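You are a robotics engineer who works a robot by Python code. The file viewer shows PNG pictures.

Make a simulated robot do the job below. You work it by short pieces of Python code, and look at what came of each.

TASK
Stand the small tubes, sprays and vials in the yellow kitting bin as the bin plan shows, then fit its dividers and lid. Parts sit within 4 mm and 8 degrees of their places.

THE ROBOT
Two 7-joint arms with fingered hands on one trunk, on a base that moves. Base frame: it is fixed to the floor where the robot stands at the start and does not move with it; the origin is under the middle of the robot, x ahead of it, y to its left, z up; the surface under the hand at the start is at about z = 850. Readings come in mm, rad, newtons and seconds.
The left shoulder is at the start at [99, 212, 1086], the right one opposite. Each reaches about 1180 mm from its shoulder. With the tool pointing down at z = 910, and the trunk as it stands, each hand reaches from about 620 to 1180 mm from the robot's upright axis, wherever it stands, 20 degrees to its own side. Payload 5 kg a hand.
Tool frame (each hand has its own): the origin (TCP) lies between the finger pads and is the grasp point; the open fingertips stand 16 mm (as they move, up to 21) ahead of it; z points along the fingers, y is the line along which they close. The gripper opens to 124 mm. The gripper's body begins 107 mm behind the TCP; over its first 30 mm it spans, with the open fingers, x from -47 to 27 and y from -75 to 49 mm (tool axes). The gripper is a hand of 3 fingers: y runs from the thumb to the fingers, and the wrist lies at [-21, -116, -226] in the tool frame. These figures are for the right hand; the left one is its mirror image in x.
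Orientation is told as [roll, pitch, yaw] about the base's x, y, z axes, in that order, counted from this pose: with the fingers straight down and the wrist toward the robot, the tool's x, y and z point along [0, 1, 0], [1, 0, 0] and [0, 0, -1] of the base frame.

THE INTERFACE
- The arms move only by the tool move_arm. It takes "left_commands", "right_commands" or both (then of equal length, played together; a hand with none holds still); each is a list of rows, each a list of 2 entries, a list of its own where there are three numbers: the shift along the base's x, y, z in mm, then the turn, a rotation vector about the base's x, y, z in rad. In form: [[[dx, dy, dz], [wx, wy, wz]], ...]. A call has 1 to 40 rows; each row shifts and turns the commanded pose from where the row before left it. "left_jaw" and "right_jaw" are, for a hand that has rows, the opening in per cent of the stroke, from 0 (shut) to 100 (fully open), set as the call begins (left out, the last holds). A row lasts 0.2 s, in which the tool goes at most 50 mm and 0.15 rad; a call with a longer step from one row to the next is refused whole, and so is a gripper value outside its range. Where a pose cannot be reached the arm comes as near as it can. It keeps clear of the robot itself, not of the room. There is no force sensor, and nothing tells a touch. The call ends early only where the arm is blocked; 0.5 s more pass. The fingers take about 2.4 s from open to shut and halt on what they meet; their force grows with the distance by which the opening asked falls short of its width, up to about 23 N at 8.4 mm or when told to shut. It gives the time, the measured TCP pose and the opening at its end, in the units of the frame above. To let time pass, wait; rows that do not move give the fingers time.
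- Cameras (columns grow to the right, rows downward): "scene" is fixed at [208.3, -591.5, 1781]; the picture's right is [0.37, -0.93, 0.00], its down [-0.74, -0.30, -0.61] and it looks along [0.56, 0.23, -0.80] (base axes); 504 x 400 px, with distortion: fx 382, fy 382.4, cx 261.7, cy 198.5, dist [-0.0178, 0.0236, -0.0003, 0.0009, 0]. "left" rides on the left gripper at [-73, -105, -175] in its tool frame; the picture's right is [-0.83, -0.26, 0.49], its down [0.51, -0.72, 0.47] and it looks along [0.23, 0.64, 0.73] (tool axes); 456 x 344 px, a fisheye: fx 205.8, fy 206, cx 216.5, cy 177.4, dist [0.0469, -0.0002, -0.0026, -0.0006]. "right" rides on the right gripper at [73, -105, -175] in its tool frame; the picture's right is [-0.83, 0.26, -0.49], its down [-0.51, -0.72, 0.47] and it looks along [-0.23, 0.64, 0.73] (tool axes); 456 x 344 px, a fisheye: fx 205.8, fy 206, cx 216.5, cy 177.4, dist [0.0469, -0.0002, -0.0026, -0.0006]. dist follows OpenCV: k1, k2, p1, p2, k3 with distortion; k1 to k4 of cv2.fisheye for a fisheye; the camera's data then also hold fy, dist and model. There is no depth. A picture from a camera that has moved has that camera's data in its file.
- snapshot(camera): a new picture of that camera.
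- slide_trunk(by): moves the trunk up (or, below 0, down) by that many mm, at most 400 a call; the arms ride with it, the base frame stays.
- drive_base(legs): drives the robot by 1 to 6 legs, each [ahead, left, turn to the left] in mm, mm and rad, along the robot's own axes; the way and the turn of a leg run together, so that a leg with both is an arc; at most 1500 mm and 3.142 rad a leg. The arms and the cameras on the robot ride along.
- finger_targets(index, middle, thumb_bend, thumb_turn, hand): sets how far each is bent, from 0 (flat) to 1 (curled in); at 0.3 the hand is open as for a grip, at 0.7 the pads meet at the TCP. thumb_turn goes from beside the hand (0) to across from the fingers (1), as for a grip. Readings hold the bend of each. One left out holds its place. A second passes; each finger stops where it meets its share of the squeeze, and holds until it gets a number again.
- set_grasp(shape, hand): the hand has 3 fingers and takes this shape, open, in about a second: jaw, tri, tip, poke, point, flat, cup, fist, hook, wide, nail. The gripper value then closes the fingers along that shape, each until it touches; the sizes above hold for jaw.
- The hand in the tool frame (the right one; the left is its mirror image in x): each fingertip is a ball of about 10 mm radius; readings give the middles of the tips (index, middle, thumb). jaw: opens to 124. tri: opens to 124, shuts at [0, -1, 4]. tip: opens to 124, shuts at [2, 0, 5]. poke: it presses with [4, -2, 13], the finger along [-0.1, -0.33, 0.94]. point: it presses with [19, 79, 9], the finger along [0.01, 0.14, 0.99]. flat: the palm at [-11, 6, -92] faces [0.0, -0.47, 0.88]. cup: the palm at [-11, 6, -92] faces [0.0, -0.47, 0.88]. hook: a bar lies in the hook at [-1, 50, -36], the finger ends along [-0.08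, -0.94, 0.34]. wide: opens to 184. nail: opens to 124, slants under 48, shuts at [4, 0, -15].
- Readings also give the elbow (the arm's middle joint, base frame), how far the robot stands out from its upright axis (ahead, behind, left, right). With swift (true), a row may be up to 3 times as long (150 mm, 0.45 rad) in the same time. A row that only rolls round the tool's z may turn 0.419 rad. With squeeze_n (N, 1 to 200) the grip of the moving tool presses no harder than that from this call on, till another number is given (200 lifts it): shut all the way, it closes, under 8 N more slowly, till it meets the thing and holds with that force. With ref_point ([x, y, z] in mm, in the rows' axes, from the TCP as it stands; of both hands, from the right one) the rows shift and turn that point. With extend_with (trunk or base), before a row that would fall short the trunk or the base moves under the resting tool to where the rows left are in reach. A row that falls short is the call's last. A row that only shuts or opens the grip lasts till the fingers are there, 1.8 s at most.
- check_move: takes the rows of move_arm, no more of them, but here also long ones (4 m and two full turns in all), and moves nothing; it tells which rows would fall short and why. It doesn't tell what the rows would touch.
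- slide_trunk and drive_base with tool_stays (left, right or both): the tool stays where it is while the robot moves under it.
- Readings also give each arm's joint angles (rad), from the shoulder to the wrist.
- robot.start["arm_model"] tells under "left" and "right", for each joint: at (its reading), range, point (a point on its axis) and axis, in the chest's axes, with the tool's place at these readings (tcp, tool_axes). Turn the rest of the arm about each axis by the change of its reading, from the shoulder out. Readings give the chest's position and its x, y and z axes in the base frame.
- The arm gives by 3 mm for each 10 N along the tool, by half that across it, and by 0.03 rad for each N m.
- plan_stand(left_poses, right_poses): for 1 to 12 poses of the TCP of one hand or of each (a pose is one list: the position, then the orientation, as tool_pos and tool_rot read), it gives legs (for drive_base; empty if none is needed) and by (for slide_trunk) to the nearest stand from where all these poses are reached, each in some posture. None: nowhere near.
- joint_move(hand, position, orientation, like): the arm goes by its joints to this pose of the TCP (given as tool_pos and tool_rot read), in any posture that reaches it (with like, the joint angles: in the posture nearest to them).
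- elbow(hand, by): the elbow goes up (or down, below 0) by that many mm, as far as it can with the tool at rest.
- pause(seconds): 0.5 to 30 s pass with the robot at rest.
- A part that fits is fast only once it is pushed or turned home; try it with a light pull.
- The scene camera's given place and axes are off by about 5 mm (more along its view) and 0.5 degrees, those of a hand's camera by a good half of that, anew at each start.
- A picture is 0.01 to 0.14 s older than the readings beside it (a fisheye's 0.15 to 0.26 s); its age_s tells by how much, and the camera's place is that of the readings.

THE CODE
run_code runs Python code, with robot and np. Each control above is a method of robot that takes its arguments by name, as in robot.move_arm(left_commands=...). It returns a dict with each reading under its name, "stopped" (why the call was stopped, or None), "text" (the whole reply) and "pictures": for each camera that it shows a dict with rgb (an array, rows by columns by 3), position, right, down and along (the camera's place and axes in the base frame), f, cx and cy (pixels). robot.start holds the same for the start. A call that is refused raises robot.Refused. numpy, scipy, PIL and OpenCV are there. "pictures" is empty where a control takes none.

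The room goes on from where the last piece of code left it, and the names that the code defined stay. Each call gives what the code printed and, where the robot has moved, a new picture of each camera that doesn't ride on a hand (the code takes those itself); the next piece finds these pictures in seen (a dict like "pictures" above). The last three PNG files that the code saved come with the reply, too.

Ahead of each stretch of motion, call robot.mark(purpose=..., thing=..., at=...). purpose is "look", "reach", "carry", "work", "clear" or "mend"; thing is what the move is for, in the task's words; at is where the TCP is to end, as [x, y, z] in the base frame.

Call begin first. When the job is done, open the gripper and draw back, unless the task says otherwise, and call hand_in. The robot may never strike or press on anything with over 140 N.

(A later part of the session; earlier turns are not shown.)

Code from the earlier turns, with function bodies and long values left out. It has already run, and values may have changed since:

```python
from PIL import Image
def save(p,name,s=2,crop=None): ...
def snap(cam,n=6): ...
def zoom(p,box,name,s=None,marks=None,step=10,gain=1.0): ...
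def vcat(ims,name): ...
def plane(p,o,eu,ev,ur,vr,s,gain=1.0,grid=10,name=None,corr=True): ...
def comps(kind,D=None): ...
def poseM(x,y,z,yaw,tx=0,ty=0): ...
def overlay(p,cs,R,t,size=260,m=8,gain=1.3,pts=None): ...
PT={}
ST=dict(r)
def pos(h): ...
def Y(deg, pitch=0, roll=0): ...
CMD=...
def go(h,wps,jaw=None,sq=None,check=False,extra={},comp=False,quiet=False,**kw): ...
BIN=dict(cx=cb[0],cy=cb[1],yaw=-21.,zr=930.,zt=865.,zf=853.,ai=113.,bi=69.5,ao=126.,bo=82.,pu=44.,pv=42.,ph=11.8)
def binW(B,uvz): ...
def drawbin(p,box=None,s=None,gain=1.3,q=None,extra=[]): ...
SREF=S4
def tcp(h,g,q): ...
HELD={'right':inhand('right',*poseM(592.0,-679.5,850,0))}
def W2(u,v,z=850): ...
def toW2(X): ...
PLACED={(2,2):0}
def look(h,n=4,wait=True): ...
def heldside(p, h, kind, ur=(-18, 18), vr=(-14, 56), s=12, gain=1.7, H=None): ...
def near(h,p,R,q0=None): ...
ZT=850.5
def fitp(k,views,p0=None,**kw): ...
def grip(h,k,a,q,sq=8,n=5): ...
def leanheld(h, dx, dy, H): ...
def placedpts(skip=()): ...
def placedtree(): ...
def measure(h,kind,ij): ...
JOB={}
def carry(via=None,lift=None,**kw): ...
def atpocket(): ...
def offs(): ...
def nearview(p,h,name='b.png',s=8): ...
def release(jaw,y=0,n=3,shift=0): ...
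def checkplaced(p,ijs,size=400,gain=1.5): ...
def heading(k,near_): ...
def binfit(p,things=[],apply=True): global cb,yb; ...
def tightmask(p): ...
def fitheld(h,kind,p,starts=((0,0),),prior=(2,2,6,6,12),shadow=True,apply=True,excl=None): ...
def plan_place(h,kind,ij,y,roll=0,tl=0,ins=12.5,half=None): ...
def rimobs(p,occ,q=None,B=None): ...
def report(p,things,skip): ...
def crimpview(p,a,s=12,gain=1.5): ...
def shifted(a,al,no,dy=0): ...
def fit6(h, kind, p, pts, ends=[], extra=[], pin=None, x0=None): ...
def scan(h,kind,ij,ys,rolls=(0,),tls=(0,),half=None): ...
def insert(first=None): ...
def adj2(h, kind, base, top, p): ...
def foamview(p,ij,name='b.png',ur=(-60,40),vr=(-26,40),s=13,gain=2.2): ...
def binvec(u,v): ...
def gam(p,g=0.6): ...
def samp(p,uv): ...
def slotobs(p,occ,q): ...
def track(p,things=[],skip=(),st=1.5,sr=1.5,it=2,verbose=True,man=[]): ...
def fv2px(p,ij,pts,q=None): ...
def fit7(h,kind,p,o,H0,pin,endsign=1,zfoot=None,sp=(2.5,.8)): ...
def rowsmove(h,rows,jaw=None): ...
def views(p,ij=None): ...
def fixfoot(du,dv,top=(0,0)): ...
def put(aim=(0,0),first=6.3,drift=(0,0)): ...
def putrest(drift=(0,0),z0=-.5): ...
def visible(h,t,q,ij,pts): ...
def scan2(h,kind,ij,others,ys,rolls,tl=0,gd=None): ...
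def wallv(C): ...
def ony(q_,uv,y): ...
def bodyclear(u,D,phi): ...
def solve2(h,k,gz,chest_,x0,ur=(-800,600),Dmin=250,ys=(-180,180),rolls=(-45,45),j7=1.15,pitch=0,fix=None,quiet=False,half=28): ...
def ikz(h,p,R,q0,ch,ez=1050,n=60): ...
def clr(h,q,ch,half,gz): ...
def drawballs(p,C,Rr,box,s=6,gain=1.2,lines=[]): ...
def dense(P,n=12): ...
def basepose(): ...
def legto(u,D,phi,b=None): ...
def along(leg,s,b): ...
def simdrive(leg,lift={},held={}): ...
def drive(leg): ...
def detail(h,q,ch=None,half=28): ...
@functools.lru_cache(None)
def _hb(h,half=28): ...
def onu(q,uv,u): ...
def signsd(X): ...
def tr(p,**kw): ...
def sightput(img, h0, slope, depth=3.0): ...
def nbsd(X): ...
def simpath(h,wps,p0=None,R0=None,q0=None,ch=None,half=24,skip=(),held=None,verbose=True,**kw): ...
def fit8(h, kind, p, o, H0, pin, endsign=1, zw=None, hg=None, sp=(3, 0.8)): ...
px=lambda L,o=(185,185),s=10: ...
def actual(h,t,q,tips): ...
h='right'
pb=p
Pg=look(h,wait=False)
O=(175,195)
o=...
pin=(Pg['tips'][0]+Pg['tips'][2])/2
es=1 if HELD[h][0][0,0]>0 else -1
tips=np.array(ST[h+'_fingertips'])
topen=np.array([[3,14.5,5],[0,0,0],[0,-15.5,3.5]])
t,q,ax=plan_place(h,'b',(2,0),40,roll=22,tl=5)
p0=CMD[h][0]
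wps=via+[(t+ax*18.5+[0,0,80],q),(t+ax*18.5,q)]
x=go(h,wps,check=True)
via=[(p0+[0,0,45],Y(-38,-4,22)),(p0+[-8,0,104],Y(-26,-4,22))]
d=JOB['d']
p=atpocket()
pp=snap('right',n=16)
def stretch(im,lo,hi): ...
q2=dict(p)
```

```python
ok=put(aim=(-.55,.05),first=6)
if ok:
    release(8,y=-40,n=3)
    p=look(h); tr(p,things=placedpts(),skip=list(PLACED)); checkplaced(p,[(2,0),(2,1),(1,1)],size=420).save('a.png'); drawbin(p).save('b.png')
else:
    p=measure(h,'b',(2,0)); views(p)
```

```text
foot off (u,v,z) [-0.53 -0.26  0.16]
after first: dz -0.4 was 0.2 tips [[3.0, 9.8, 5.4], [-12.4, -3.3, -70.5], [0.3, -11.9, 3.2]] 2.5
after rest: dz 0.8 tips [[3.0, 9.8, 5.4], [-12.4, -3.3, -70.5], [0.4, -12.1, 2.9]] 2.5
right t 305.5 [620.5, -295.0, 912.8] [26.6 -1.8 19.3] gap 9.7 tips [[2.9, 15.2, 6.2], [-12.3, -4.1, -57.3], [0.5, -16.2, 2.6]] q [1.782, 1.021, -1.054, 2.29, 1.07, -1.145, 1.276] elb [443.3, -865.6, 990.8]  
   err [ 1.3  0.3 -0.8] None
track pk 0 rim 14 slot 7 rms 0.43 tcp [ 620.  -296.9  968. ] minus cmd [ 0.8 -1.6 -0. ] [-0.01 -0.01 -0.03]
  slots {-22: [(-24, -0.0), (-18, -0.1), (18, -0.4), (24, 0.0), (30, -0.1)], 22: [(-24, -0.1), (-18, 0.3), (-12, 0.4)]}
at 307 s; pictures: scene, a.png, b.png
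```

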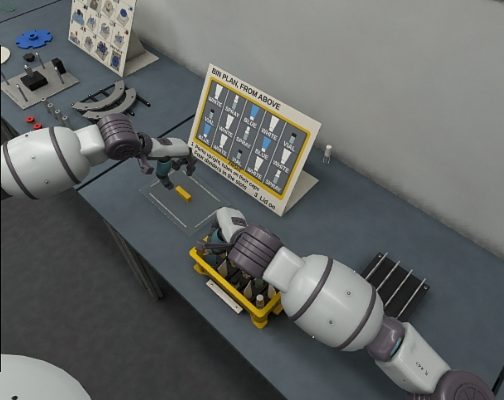

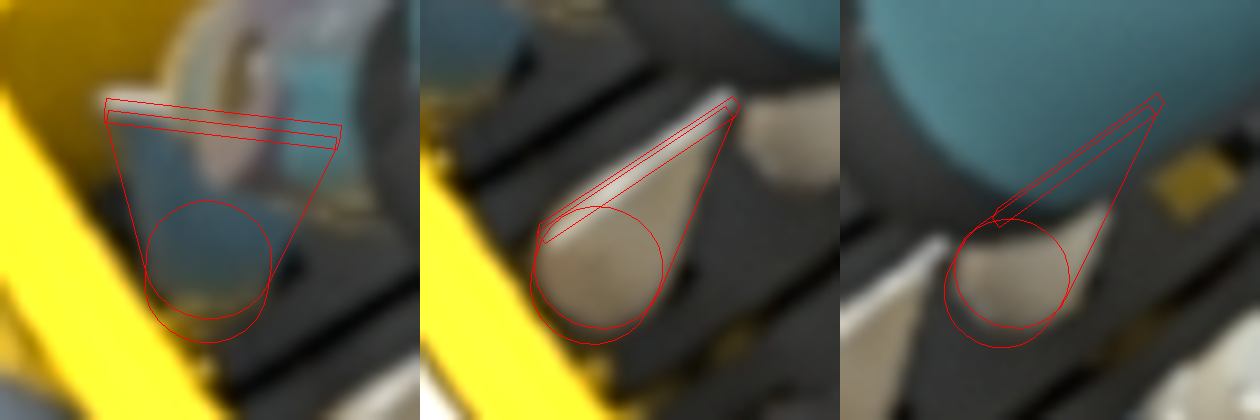

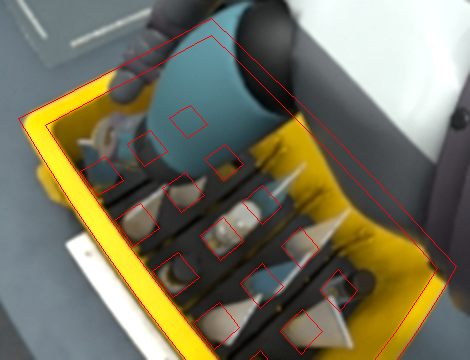

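```python
h='right'; a=PT['s2']=np.array([1105.3,-463.8,0,ZT]); print(toW2([[a[0],a[1],850]]))
for hd,pi,ro in ((70,0,-22),(66,0,-22),(66,-3,-22),(62,-3,-20),(66,-3,-26),(62,-3,-24),(58,-3,-20)):
    R=Y(hd,pi,ro); t=tcp(h,[a[0],a[1],ZT+61.5],R)
    wps=[(np.array([625,-310,1005.]),None),(W2(290,-130,1005),Y(hd,pi,ro+8)),(W2(250,75,965),R),(W2(190,108,940),R),(t+[0,0,23],R),(t,R)]
    print(hd,pi,ro,end=' '); q=simpath(h,wps,half=29,skip=['s2'],blend=40); print('      ',detail(h,q,half=29))
```

```text
[[134.05952691 109.16305806 850.        ]]
70 0 -22 {'sign': (34.0, 0.98), 'wall': (22.0, 0.96), 'bin': (31.0, 0.0), 'things': (37.0, 0.98), 'placed': (46.0, 0.0), 'nb': (814.0, 0.96), 'held': (99.0, 0.0), 'margin': (0.24, 0.0), '-err': (-0.0, 0.91)} q [ 2.1   0.49 -1.03  0.62  1.46 -1.12 -1.12] cam (65, 86) elb [ 577. -637. 1059.]
       board f72 c55 a33 wall f21 c35 a35
66 0 -22 {'sign': (26.0, 0.98), 'wall': (21.0, 0.96), 'bin': (31.0, 0.0), 'things': (29.0, 0.98), 'placed': (46.0, 0.0), 'nb': (813.0, 0.96), 'held': (99.0, 0.0), 'margin': (0.24, 0.0), '-err': (-0.0, 0.91)} q [ 2.1   0.5  -1.05  0.67  1.42 -1.1  -1.01] cam (60, 89) elb [ 575. -644. 1056.]
       board f74 c44 a25 wall f21 c35 a39
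66 -3 -22 {'sign': (34.0, 0.98), 'wall': (21.0, 0.96), 'bin': (31.0, 0.0), 'things': (37.0, 0.98), 'placed': (46.0, 0.0), 'nb': (815.0, 0.96), 'held': (99.0, 0.0), 'margin': (0.24, 0.0), '-err': (-0.0, 0.11)} q [ 2.07  0.53 -1.03  0.71  1.44 -1.07 -1.01] cam (57, 91) elb [ 571. -657. 1047.]
       board f75 c51 a33 wall f21 c35 a40
62 -3 -20 {'sign': (30.0, 0.98), 'wall': (19.0, 0.96), 'bin': (31.0, 0.0), 'things': (33.0, 0.98), 'placed': (46.0, 0.0), 'nb': (814.0, 0.96), 'held': (99.0, 0.0), 'margin': (0.24, 0.0), '-err': (-0.0, 0.53)} q [ 2.08  0.52 -1.04  0.7   1.42 -1.07 -0.92] cam (54, 93) elb [ 572. -654. 1050.]
       board f80 c42 a30 wall f19 c31 a39
66 -3 -26 {'sign': (26.0, 0.94), 'wall': (21.0, 0.96), 'bin': (31.0, 0.0), 'things': (29.0, 0.94), 'placed': (46.0, 0.0), 'nb': (815.0, 0.96), 'held': (99.0, 0.0), 'margin': (0.24, 0.0), '-err': (-0.0, 0.64)} q [ 2.05  0.57 -1.04  0.81  1.39 -1.01 -0.96] cam (51, 95) elb [ 565. -676. 1038.]
       board f68 c49 a26 wall f21 c43 a51
62 -3 -24 {'sign': (22.0, 0.98), 'wall': (19.0, 0.96), 'bin': (31.0, 0.0), 'things': (24.0, 0.98), 'placed': (46.0, 0.0), 'nb': (814.0, 0.96), 'held': (99.0, 0.0), 'margin': (0.24, 0.0), '-err': (-0.0, 0.68)} q [ 2.06  0.56 -1.05  0.8   1.36 -1.02 -0.87] cam (48, 96) elb [ 567. -672. 1041.]
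       board f72 c39 a21 wall f19 c39 a50
58 -3 -20 {'sign': (22.0, 0.98), 'wall': (17.0, 0.96), 'bin': (31.0, 0.0), 'things': (25.0, 0.98), 'placed': (46.0, 0.0), 'nb': (813.0, 0.96), 'held': (99.0, 0.0), 'margin': (0.24, 0.0), '-err': (-0.0, 0.94)} q [ 2.08  0.53 -1.05  0.75  1.36 -1.04 -0.8 ] cam (48, 96) elb [ 571. -660. 1048.]
       board f81 c31 a21 wall f17 c31 a44
at 307 s; pictures: none, as the robot has not moved
```

```python
qS=Y(66,-3,-20)
via=[(np.array([625,-310,1005.]),None),(W2(290,-130,1005),Y(66,-3,-12)),(W2(250,75,965),qS),(W2(190,108,940),qS)]
t=tcp(h,[a[0],a[1],ZT+61.5],qS); wps=via+[(t+[0,0,23],qS)]
x=go(h,wps,check=True,v=44,blend=40); assert 'every row' in x['text']
robot.mark(purpose='reach',thing='spray',at=t.tolist())
go(h,wps,jaw=31,v=44,blend=40,end=(.8,.6,.4,.2))
print(detail(h,np.array(ST[h+'_joint angles']),half=29))
pH=look(h); a2,e=fitp('s2',[pH]); print(a2,e,a)
overlay(pH,comps('s'),*poseM(a2[0],a2[1],ZT,0),size=600,m=14,gain=1.4).save('a.png'); save(gam(pH,.8),'b.png',s=2.6)
```

```text
18 every row is in reach
right t 311.5 [1106.4, -463.3, 940.0] [-20.1  -2.8  66.1] gap 34.4 tips [[0.9, 29.5, 5.5], [-11.7, -4.9, -57.6], [-0.1, -30.0, 4.3]] q [2.112, 0.49, -1.011, 0.618, 1.461, -1.115, -1.042] elb [576.6, -640.0, 1067.0]  
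   err [ 1.2 -0.4  0.9] [-0.2   0.03  0.12]
board f84 c51 a46 wall f19 c29 a32
[1109.26067224 -462.63748651    0.          850.5       ] 10.858370351696339 [1105.3 -463.8    0.   850.5]
at 312 s; pictures: scene, a.png, b.png
```

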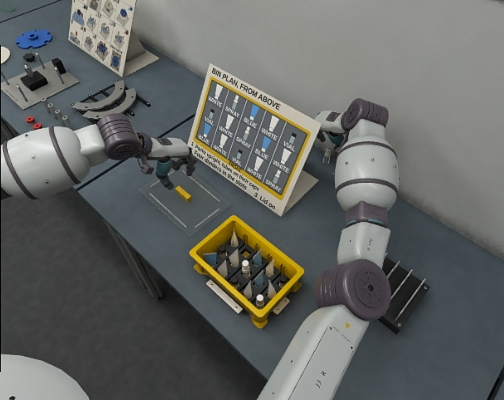

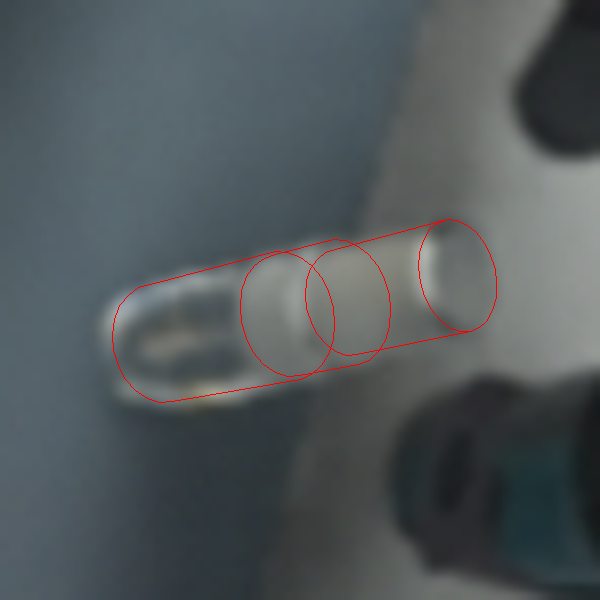

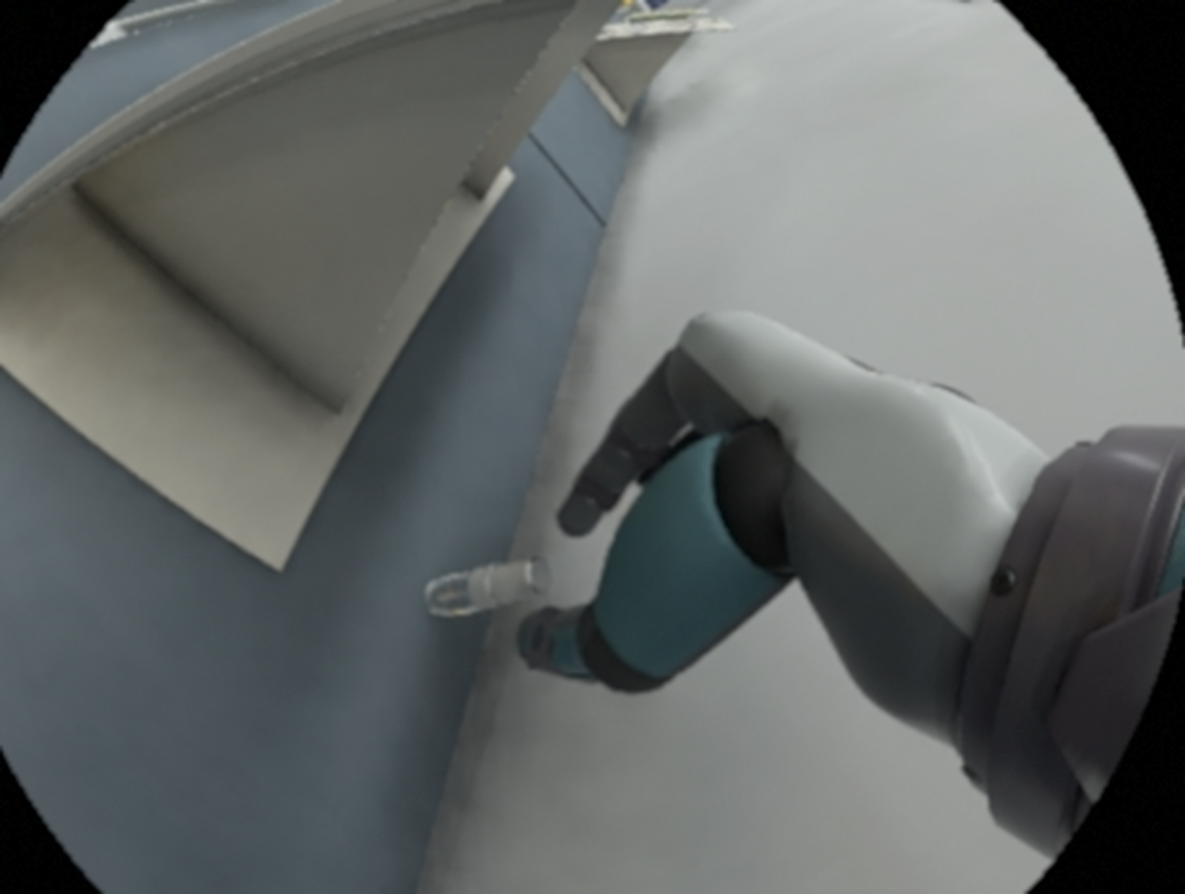

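```python
a3=np.array([1108.5,-462.9,0,ZT])
Pg=grip(h,'s2',a3,qS)
heldside(gam(Pg,.75),h,'s',ur=(-25,25),vr=(-25,85),s=8,gain=1.2).save('a.png'); zoom(gam(Pg,.75),(150,190,250,260),'b.png',s=11,step=5,gain=1.2)
```

```text
right t 315.2 [1109.1, -463.5, 914.5] [-20.1  -2.9  66.2] gap 11.4 tips [[2.5, 13.9, 5.0], [-12.3, -4.8, -69.7], [0.0, -18.2, 3.6]] q [2.087, 0.482, -1.0, 0.6, 1.457, -1.093, -1.065] elb [576.3, -635.0, 1057.7]  
   err [ 0.7 -1.5 -1.6]
at 315 s; pictures: scene, a.png, b.png
```

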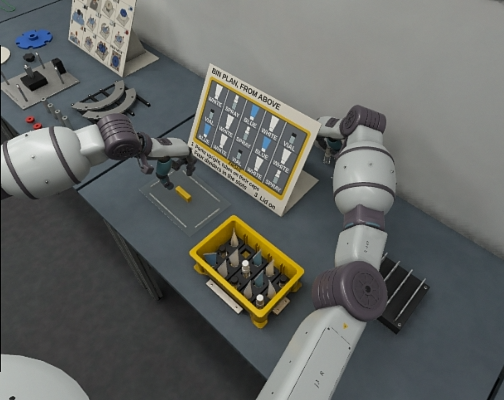

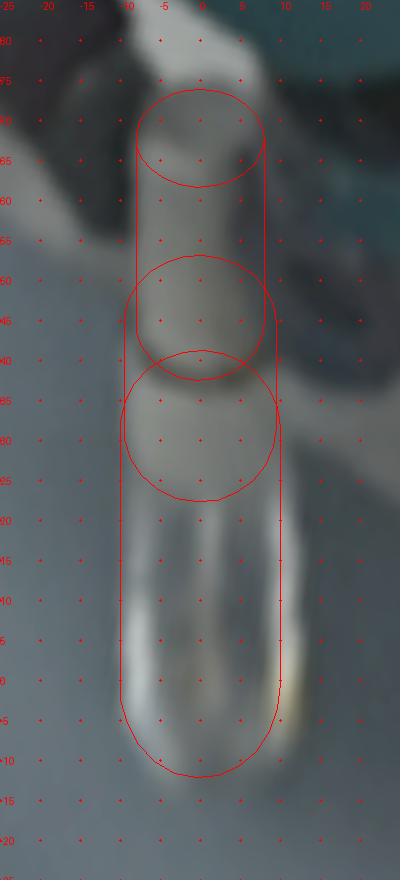

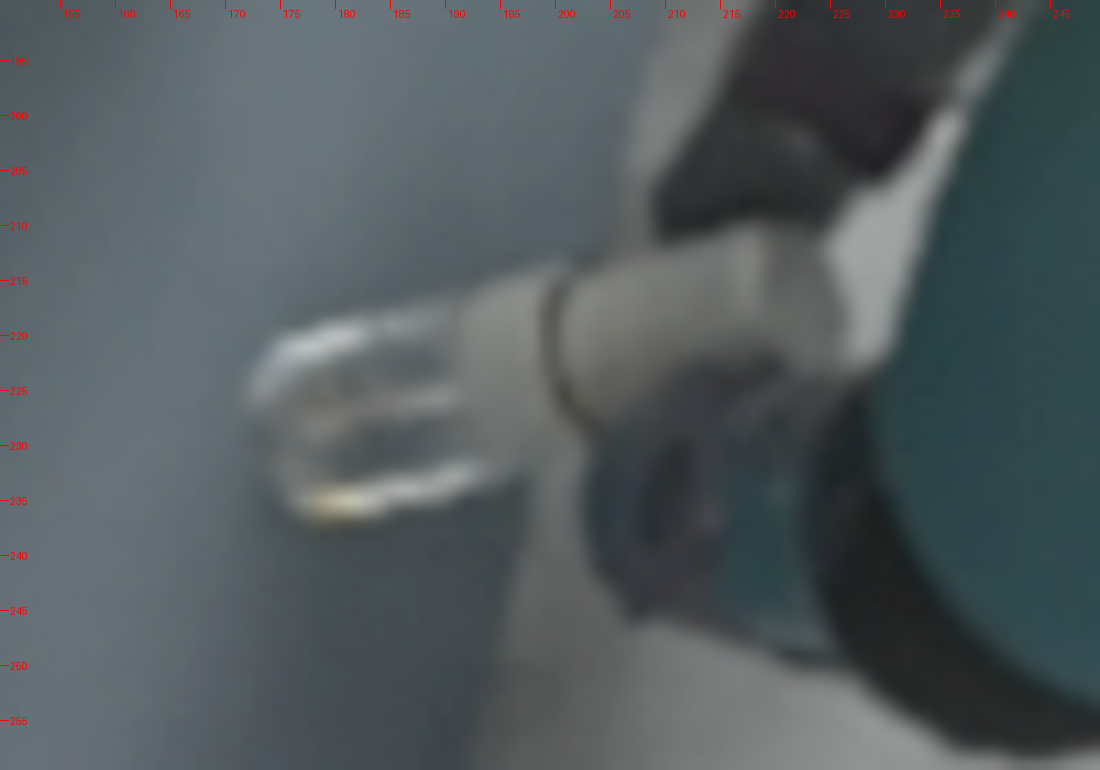

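```python
adj2(h,'s',(1.2,-1.2),(.2,.6),Pg)
for y in (76,82,88):
    t,q,ax=plan_place(h,'s',(0,1),y,roll=-20); print('   vis',visible(h,t+ax*15,q,(0,1),placedtree().data))
t,q,ax=plan_place(h,'s',(0,1),84,roll=-20); JOB['up']=17.5
p0=CMD[h][0]; w0=toW2([p0])[0]
via=[(W2(w0[0]+3,w0[1]-1,w0[2]+24),qS),(W2(200,106,950),qS),(W2(265,60,985),qS),(W2(290,-130,1022),q)]
wps=via+[(t+ax*17.5+[0,0,80],q),(t+ax*17.5,q)]; simpath(h,wps,held='s',half=18); x=go(h,wps,check=True,v=40); assert 'every row' in x['text']
p=carry(via=via,v=40,ease=(.3,.5,.7,.85)); views(p); print(pos(h)-CMD[h][0])
```

```text
foot [22.1 -5.6 61.6] grip [ 0.4 -0.8  4.3] tips mid [ 1.2 -2.1  4.3]
tilt 0.0 bin (np.float64(12.4), array([ 2., 20.,  4.])) parts 6.1
   vis 8
tilt 0.0 bin (np.float64(14.7), array([ 2., 20.,  4.])) parts 4.9
   vis 9
tilt 0.0 bin (np.float64(16.6), array([  1., -22.,   3.])) parts 3.9
   vis 7
tilt 0.0 bin (np.float64(15.4), array([ 2., 20.,  4.])) parts 4.5
{'sign': (40.0, 0.0), 'wall': (20.0, 0.0), 'bin': (17.0, 0.98), 'things': (44.0, 0.0), 'placed': (16.0, 0.98), 'nb': (817.0, 0.0), 'held': (20.0, 0.0), 'margin': (0.28, 0.98), '-err': (-0.0, 0.28)} q [ 1.87  1.01 -1.04  2.23  1.08 -1.25  0.18] cam (-11, 107) elb [ 457. -860. 1015.]
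19 every row is in reach
right t 319.6 [677.0, -359.5, 936.5] [-20.8  -4.3  63.5] gap 10.3 tips [[2.0, 13.5, 4.9], [-11.7, -2.3, -70.6], [0.2, -18.5, 4.2]] q [1.904, 1.014, -1.077, 2.231, 1.086, -1.234, 0.192] elb [458.1, -859.9, 1020.3]  
   err [-1.3 -0.7 -1. ] [-0.22  0.01 -0.04]
track pk 0 rim 21 slot 11 rms 0.61 tcp [ 676.3 -359.3  936.1] minus cmd [-2.  -0.5 -1.5] [ 0.05  0.02 -0.  ]
  slots {22: [(-30, -0.6), (-24, -0.1), (6, -0.1), (12, -0.2), (18, 0.1), (54, -0.3)], 66: [(-12, 0.1), (0, 0.2), (6, 0.1), (12, 0.1), (18, 0.0)]}
foot off (u,v,z) [ 1.39 -1.5  -1.45]
foot seen at [-0.5  1.1] height 3.5 slope [ 0.53 -0.73] [[2.0, 13.5, 4.9], [-11.7, -2.3, -70.6], [0.2, -18.5, 4.2]]
[-1.41205987 -0.60823592 -0.82126842]
at 320 s; pictures: scene, a.png, b.png
```

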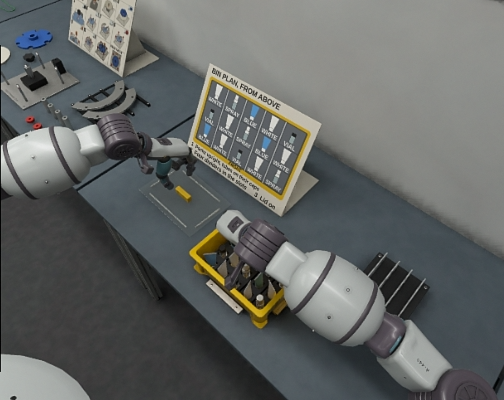

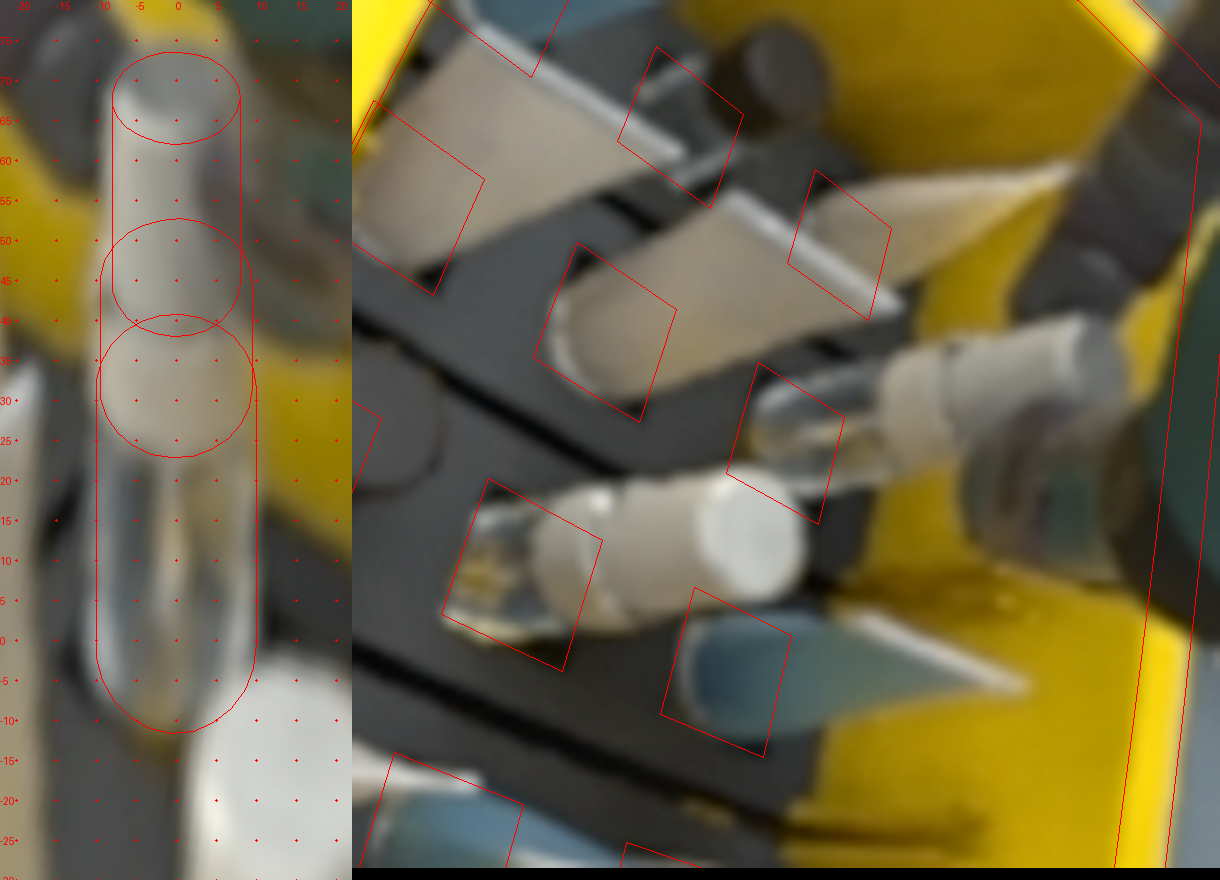

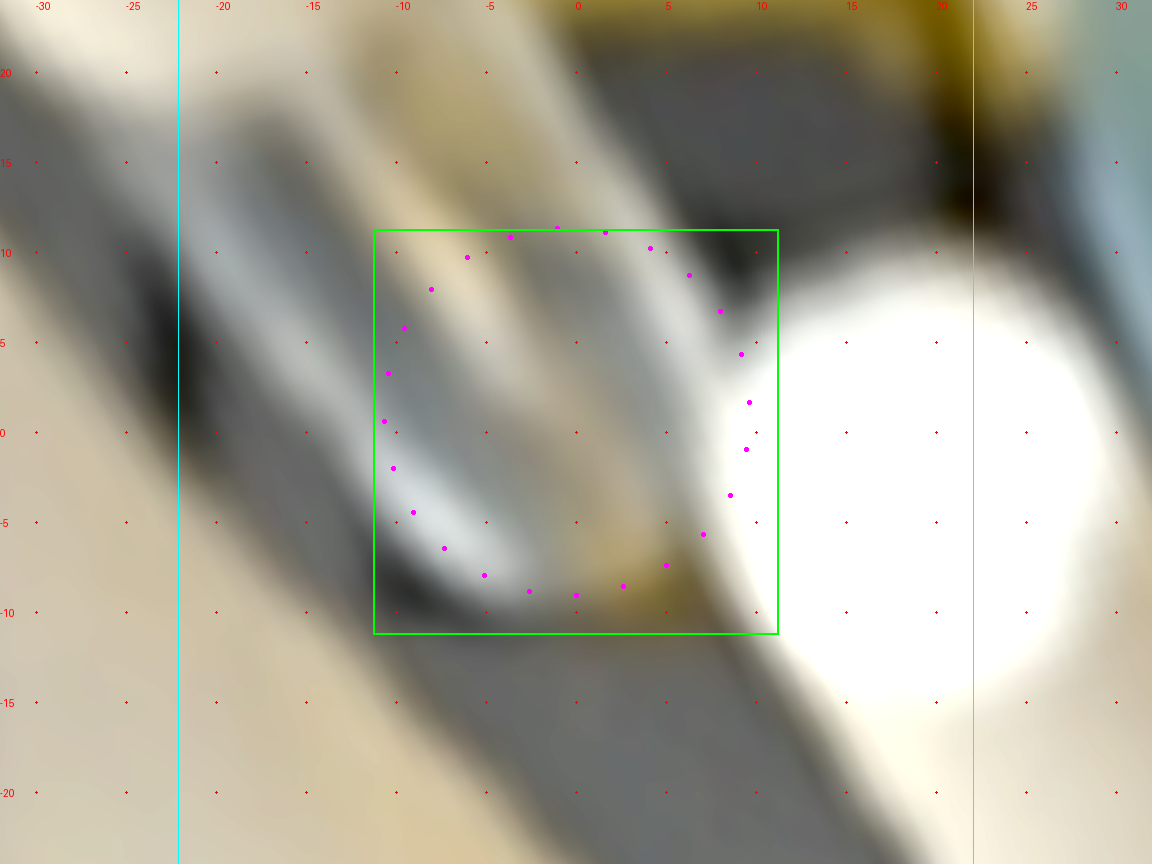

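```python
ok=sightput((-.8,.6),3.5,(.53,-.73),depth=3.8)
p=measure(h,'s',(0,1)); views(p)
```

```text
dz -0.5 was -1.1 tips [[2.0, 13.5, 4.9], [-11.7, -2.3, -70.6], [1.0, -18.0, 2.9]] 11.8
track pk 0 rim 24 slot 15 rms 0.84 tcp [ 679.6 -359.   928.7] minus cmd [-0.9 -0.5 -1.5] [ 0.04 -0.    0.  ]
  slots {22: [(-36, -0.5), (-30, -0.4), (-24, -0.5), (-18, 0.0), (0, 0.1), (6, -0.3), (12, -0.4), (18, 0.1), (54, -0.7)], 66: [(-18, 0.2), (-12, 0.1), (0, 0.2), (6, 0.3), (12, 0.2), (18, 0.2)]}
foot seen at [ 1.9 -1.5] height -3.8 slope [ 0.54 -0.74] [[2.0, 13.5, 4.9], [-11.7, -2.3, -70.6], [1.0, -18.0, 2.9]]
at 322 s; pictures: scene, a.png, b.png
```

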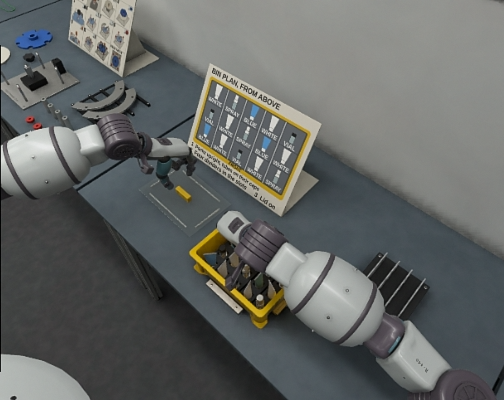

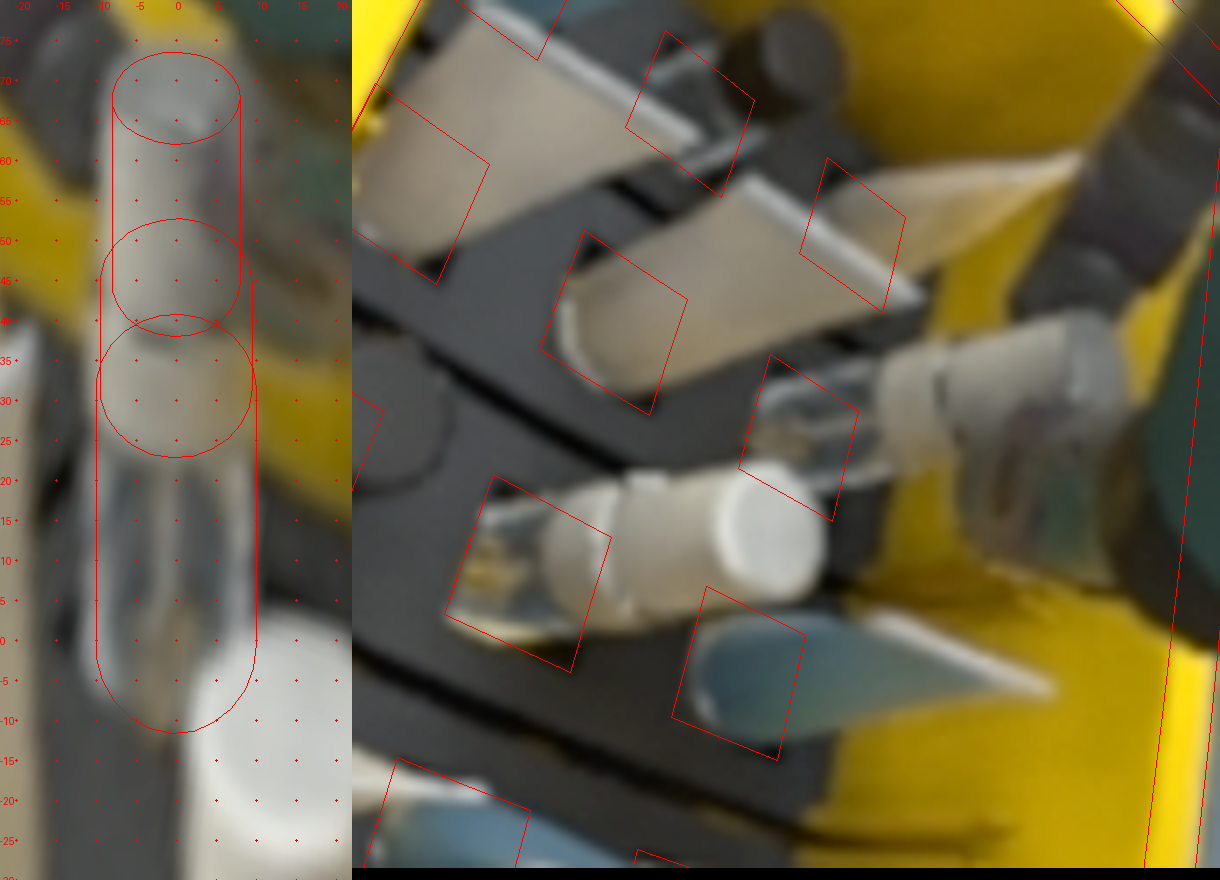

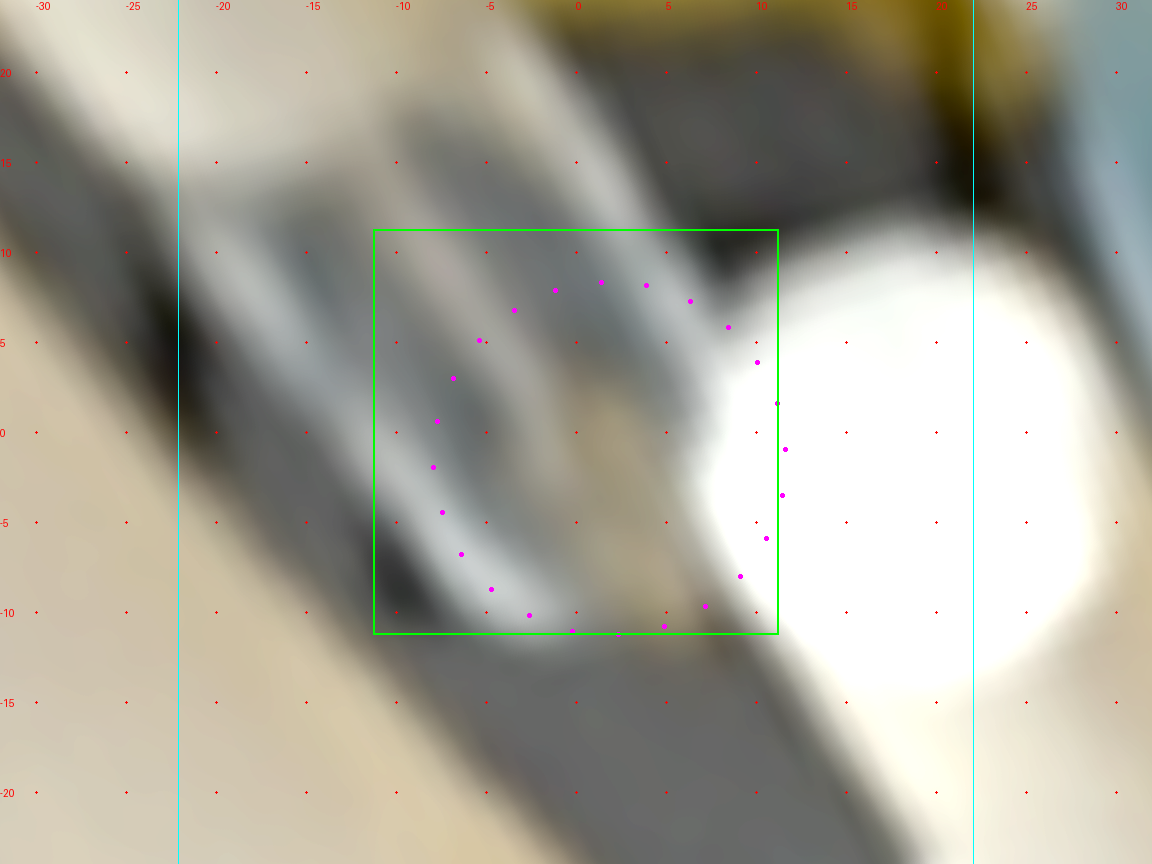

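```python
JOB['rest']=8.6
ok=putrest(drift=(0,-.8),z0=-1.); assert ok
release(16.5,y=0,n=3,shift=-.8)
p=look(h); tr(p,things=placedpts(),skip=list(PLACED)); checkplaced(p,[(0,1),(0,0),(0,2)],size=420).save('a.png'); drawbin(p).save('b.png'); pFull=p
ps=snap('scene'); zoom(ps,(335,240,445,345),'c.png',s=10,step=5,gain=1.3)
```

```text
after rest: dz -0.4 tips [[2.0, 13.5, 4.9], [-11.7, -2.3, -70.6], [1.0, -18.0, 2.9]] 11.8
right t 324.3 [678.6, -358.3, 921.6] [-20.8  -4.2  63.7] gap 19.3 tips [[1.3, 20.8, 6.4], [-12.7, -3.7, -57.7], [0.3, -20.9, 4.5]] q [1.901, 1.023, -1.107, 2.234, 1.063, -1.206, 0.201] elb [455.2, -862.2, 1017.7]  
   err [-0.8  0.6  0. ] None
track pk 0 rim 29 slot 10 rms 0.66 tcp [ 678.6 -358.8  967.7] minus cmd [-0.8  0.1 -0.3] [0.02 0.   0.01]
  slots {22: [(-36, -0.5), (-30, -0.3), (-24, -0.0), (-18, -0.4), (0, 0.1), (6, -0.1), (12, 0.2), (18, -0.0)], 66: [(-30, 0.2), (-24, 0.2), (-18, 0.2)]}
at 326 s; pictures: scene, a.png, b.png, c.png
```

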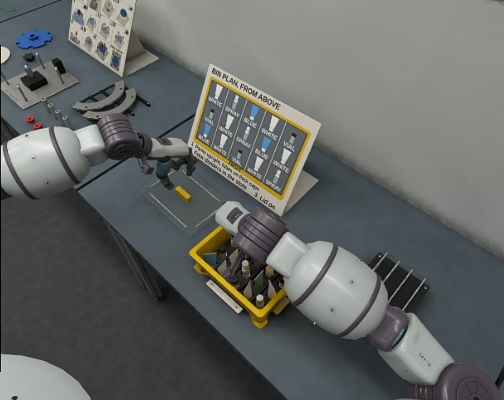

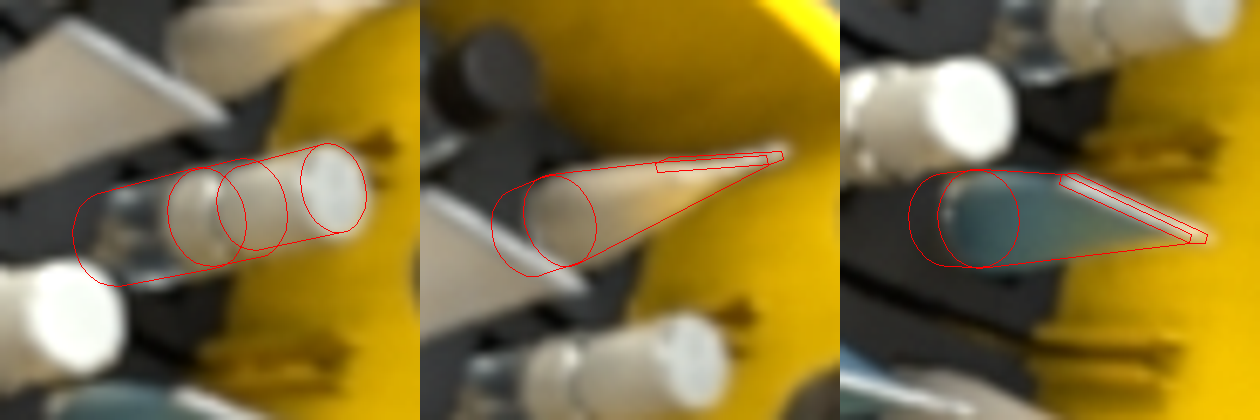

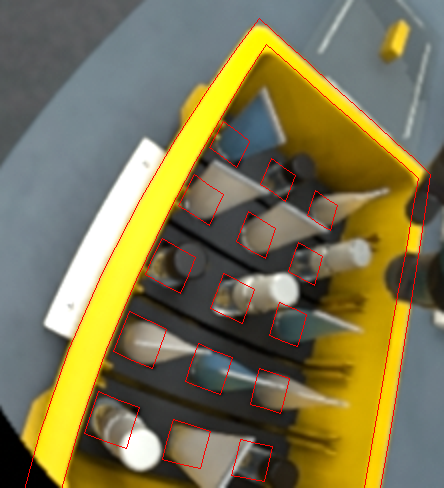

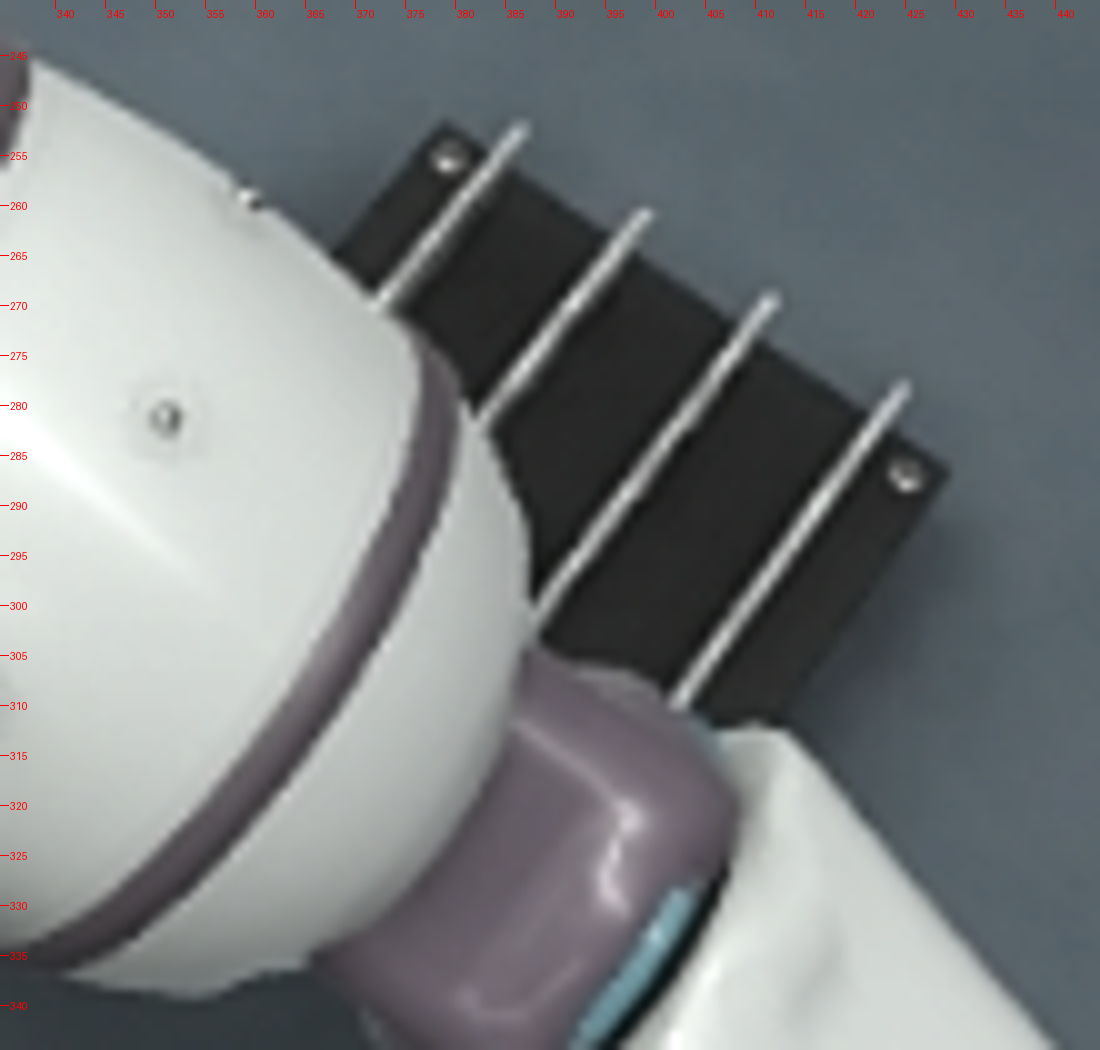

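```python
y=np.radians(BIN['yaw']); eU=np.array([np.sin(y),-np.cos(y),0]); eV=np.array([np.cos(y),np.sin(y),0]); o0=binW(BIN,[0,0,0])[0]
vcat([plane(gam(pp,.8),o0+eV*61+[0,0,850],eU,[0,0,1],(-90,90),(10,70),7.5,1.2,grid=10) for pp in (pFull,pb)],'a.png')
zoom(SREF,(338,240,438,340),'b.png',s=11,step=5,gain=1.3)
zoom(gam(pb,.8),(200,262,370,344),'c.png',s=8,step=10,gain=1.2)
```

```text
at 326 s; pictures: a.png, b.png, c.png
```

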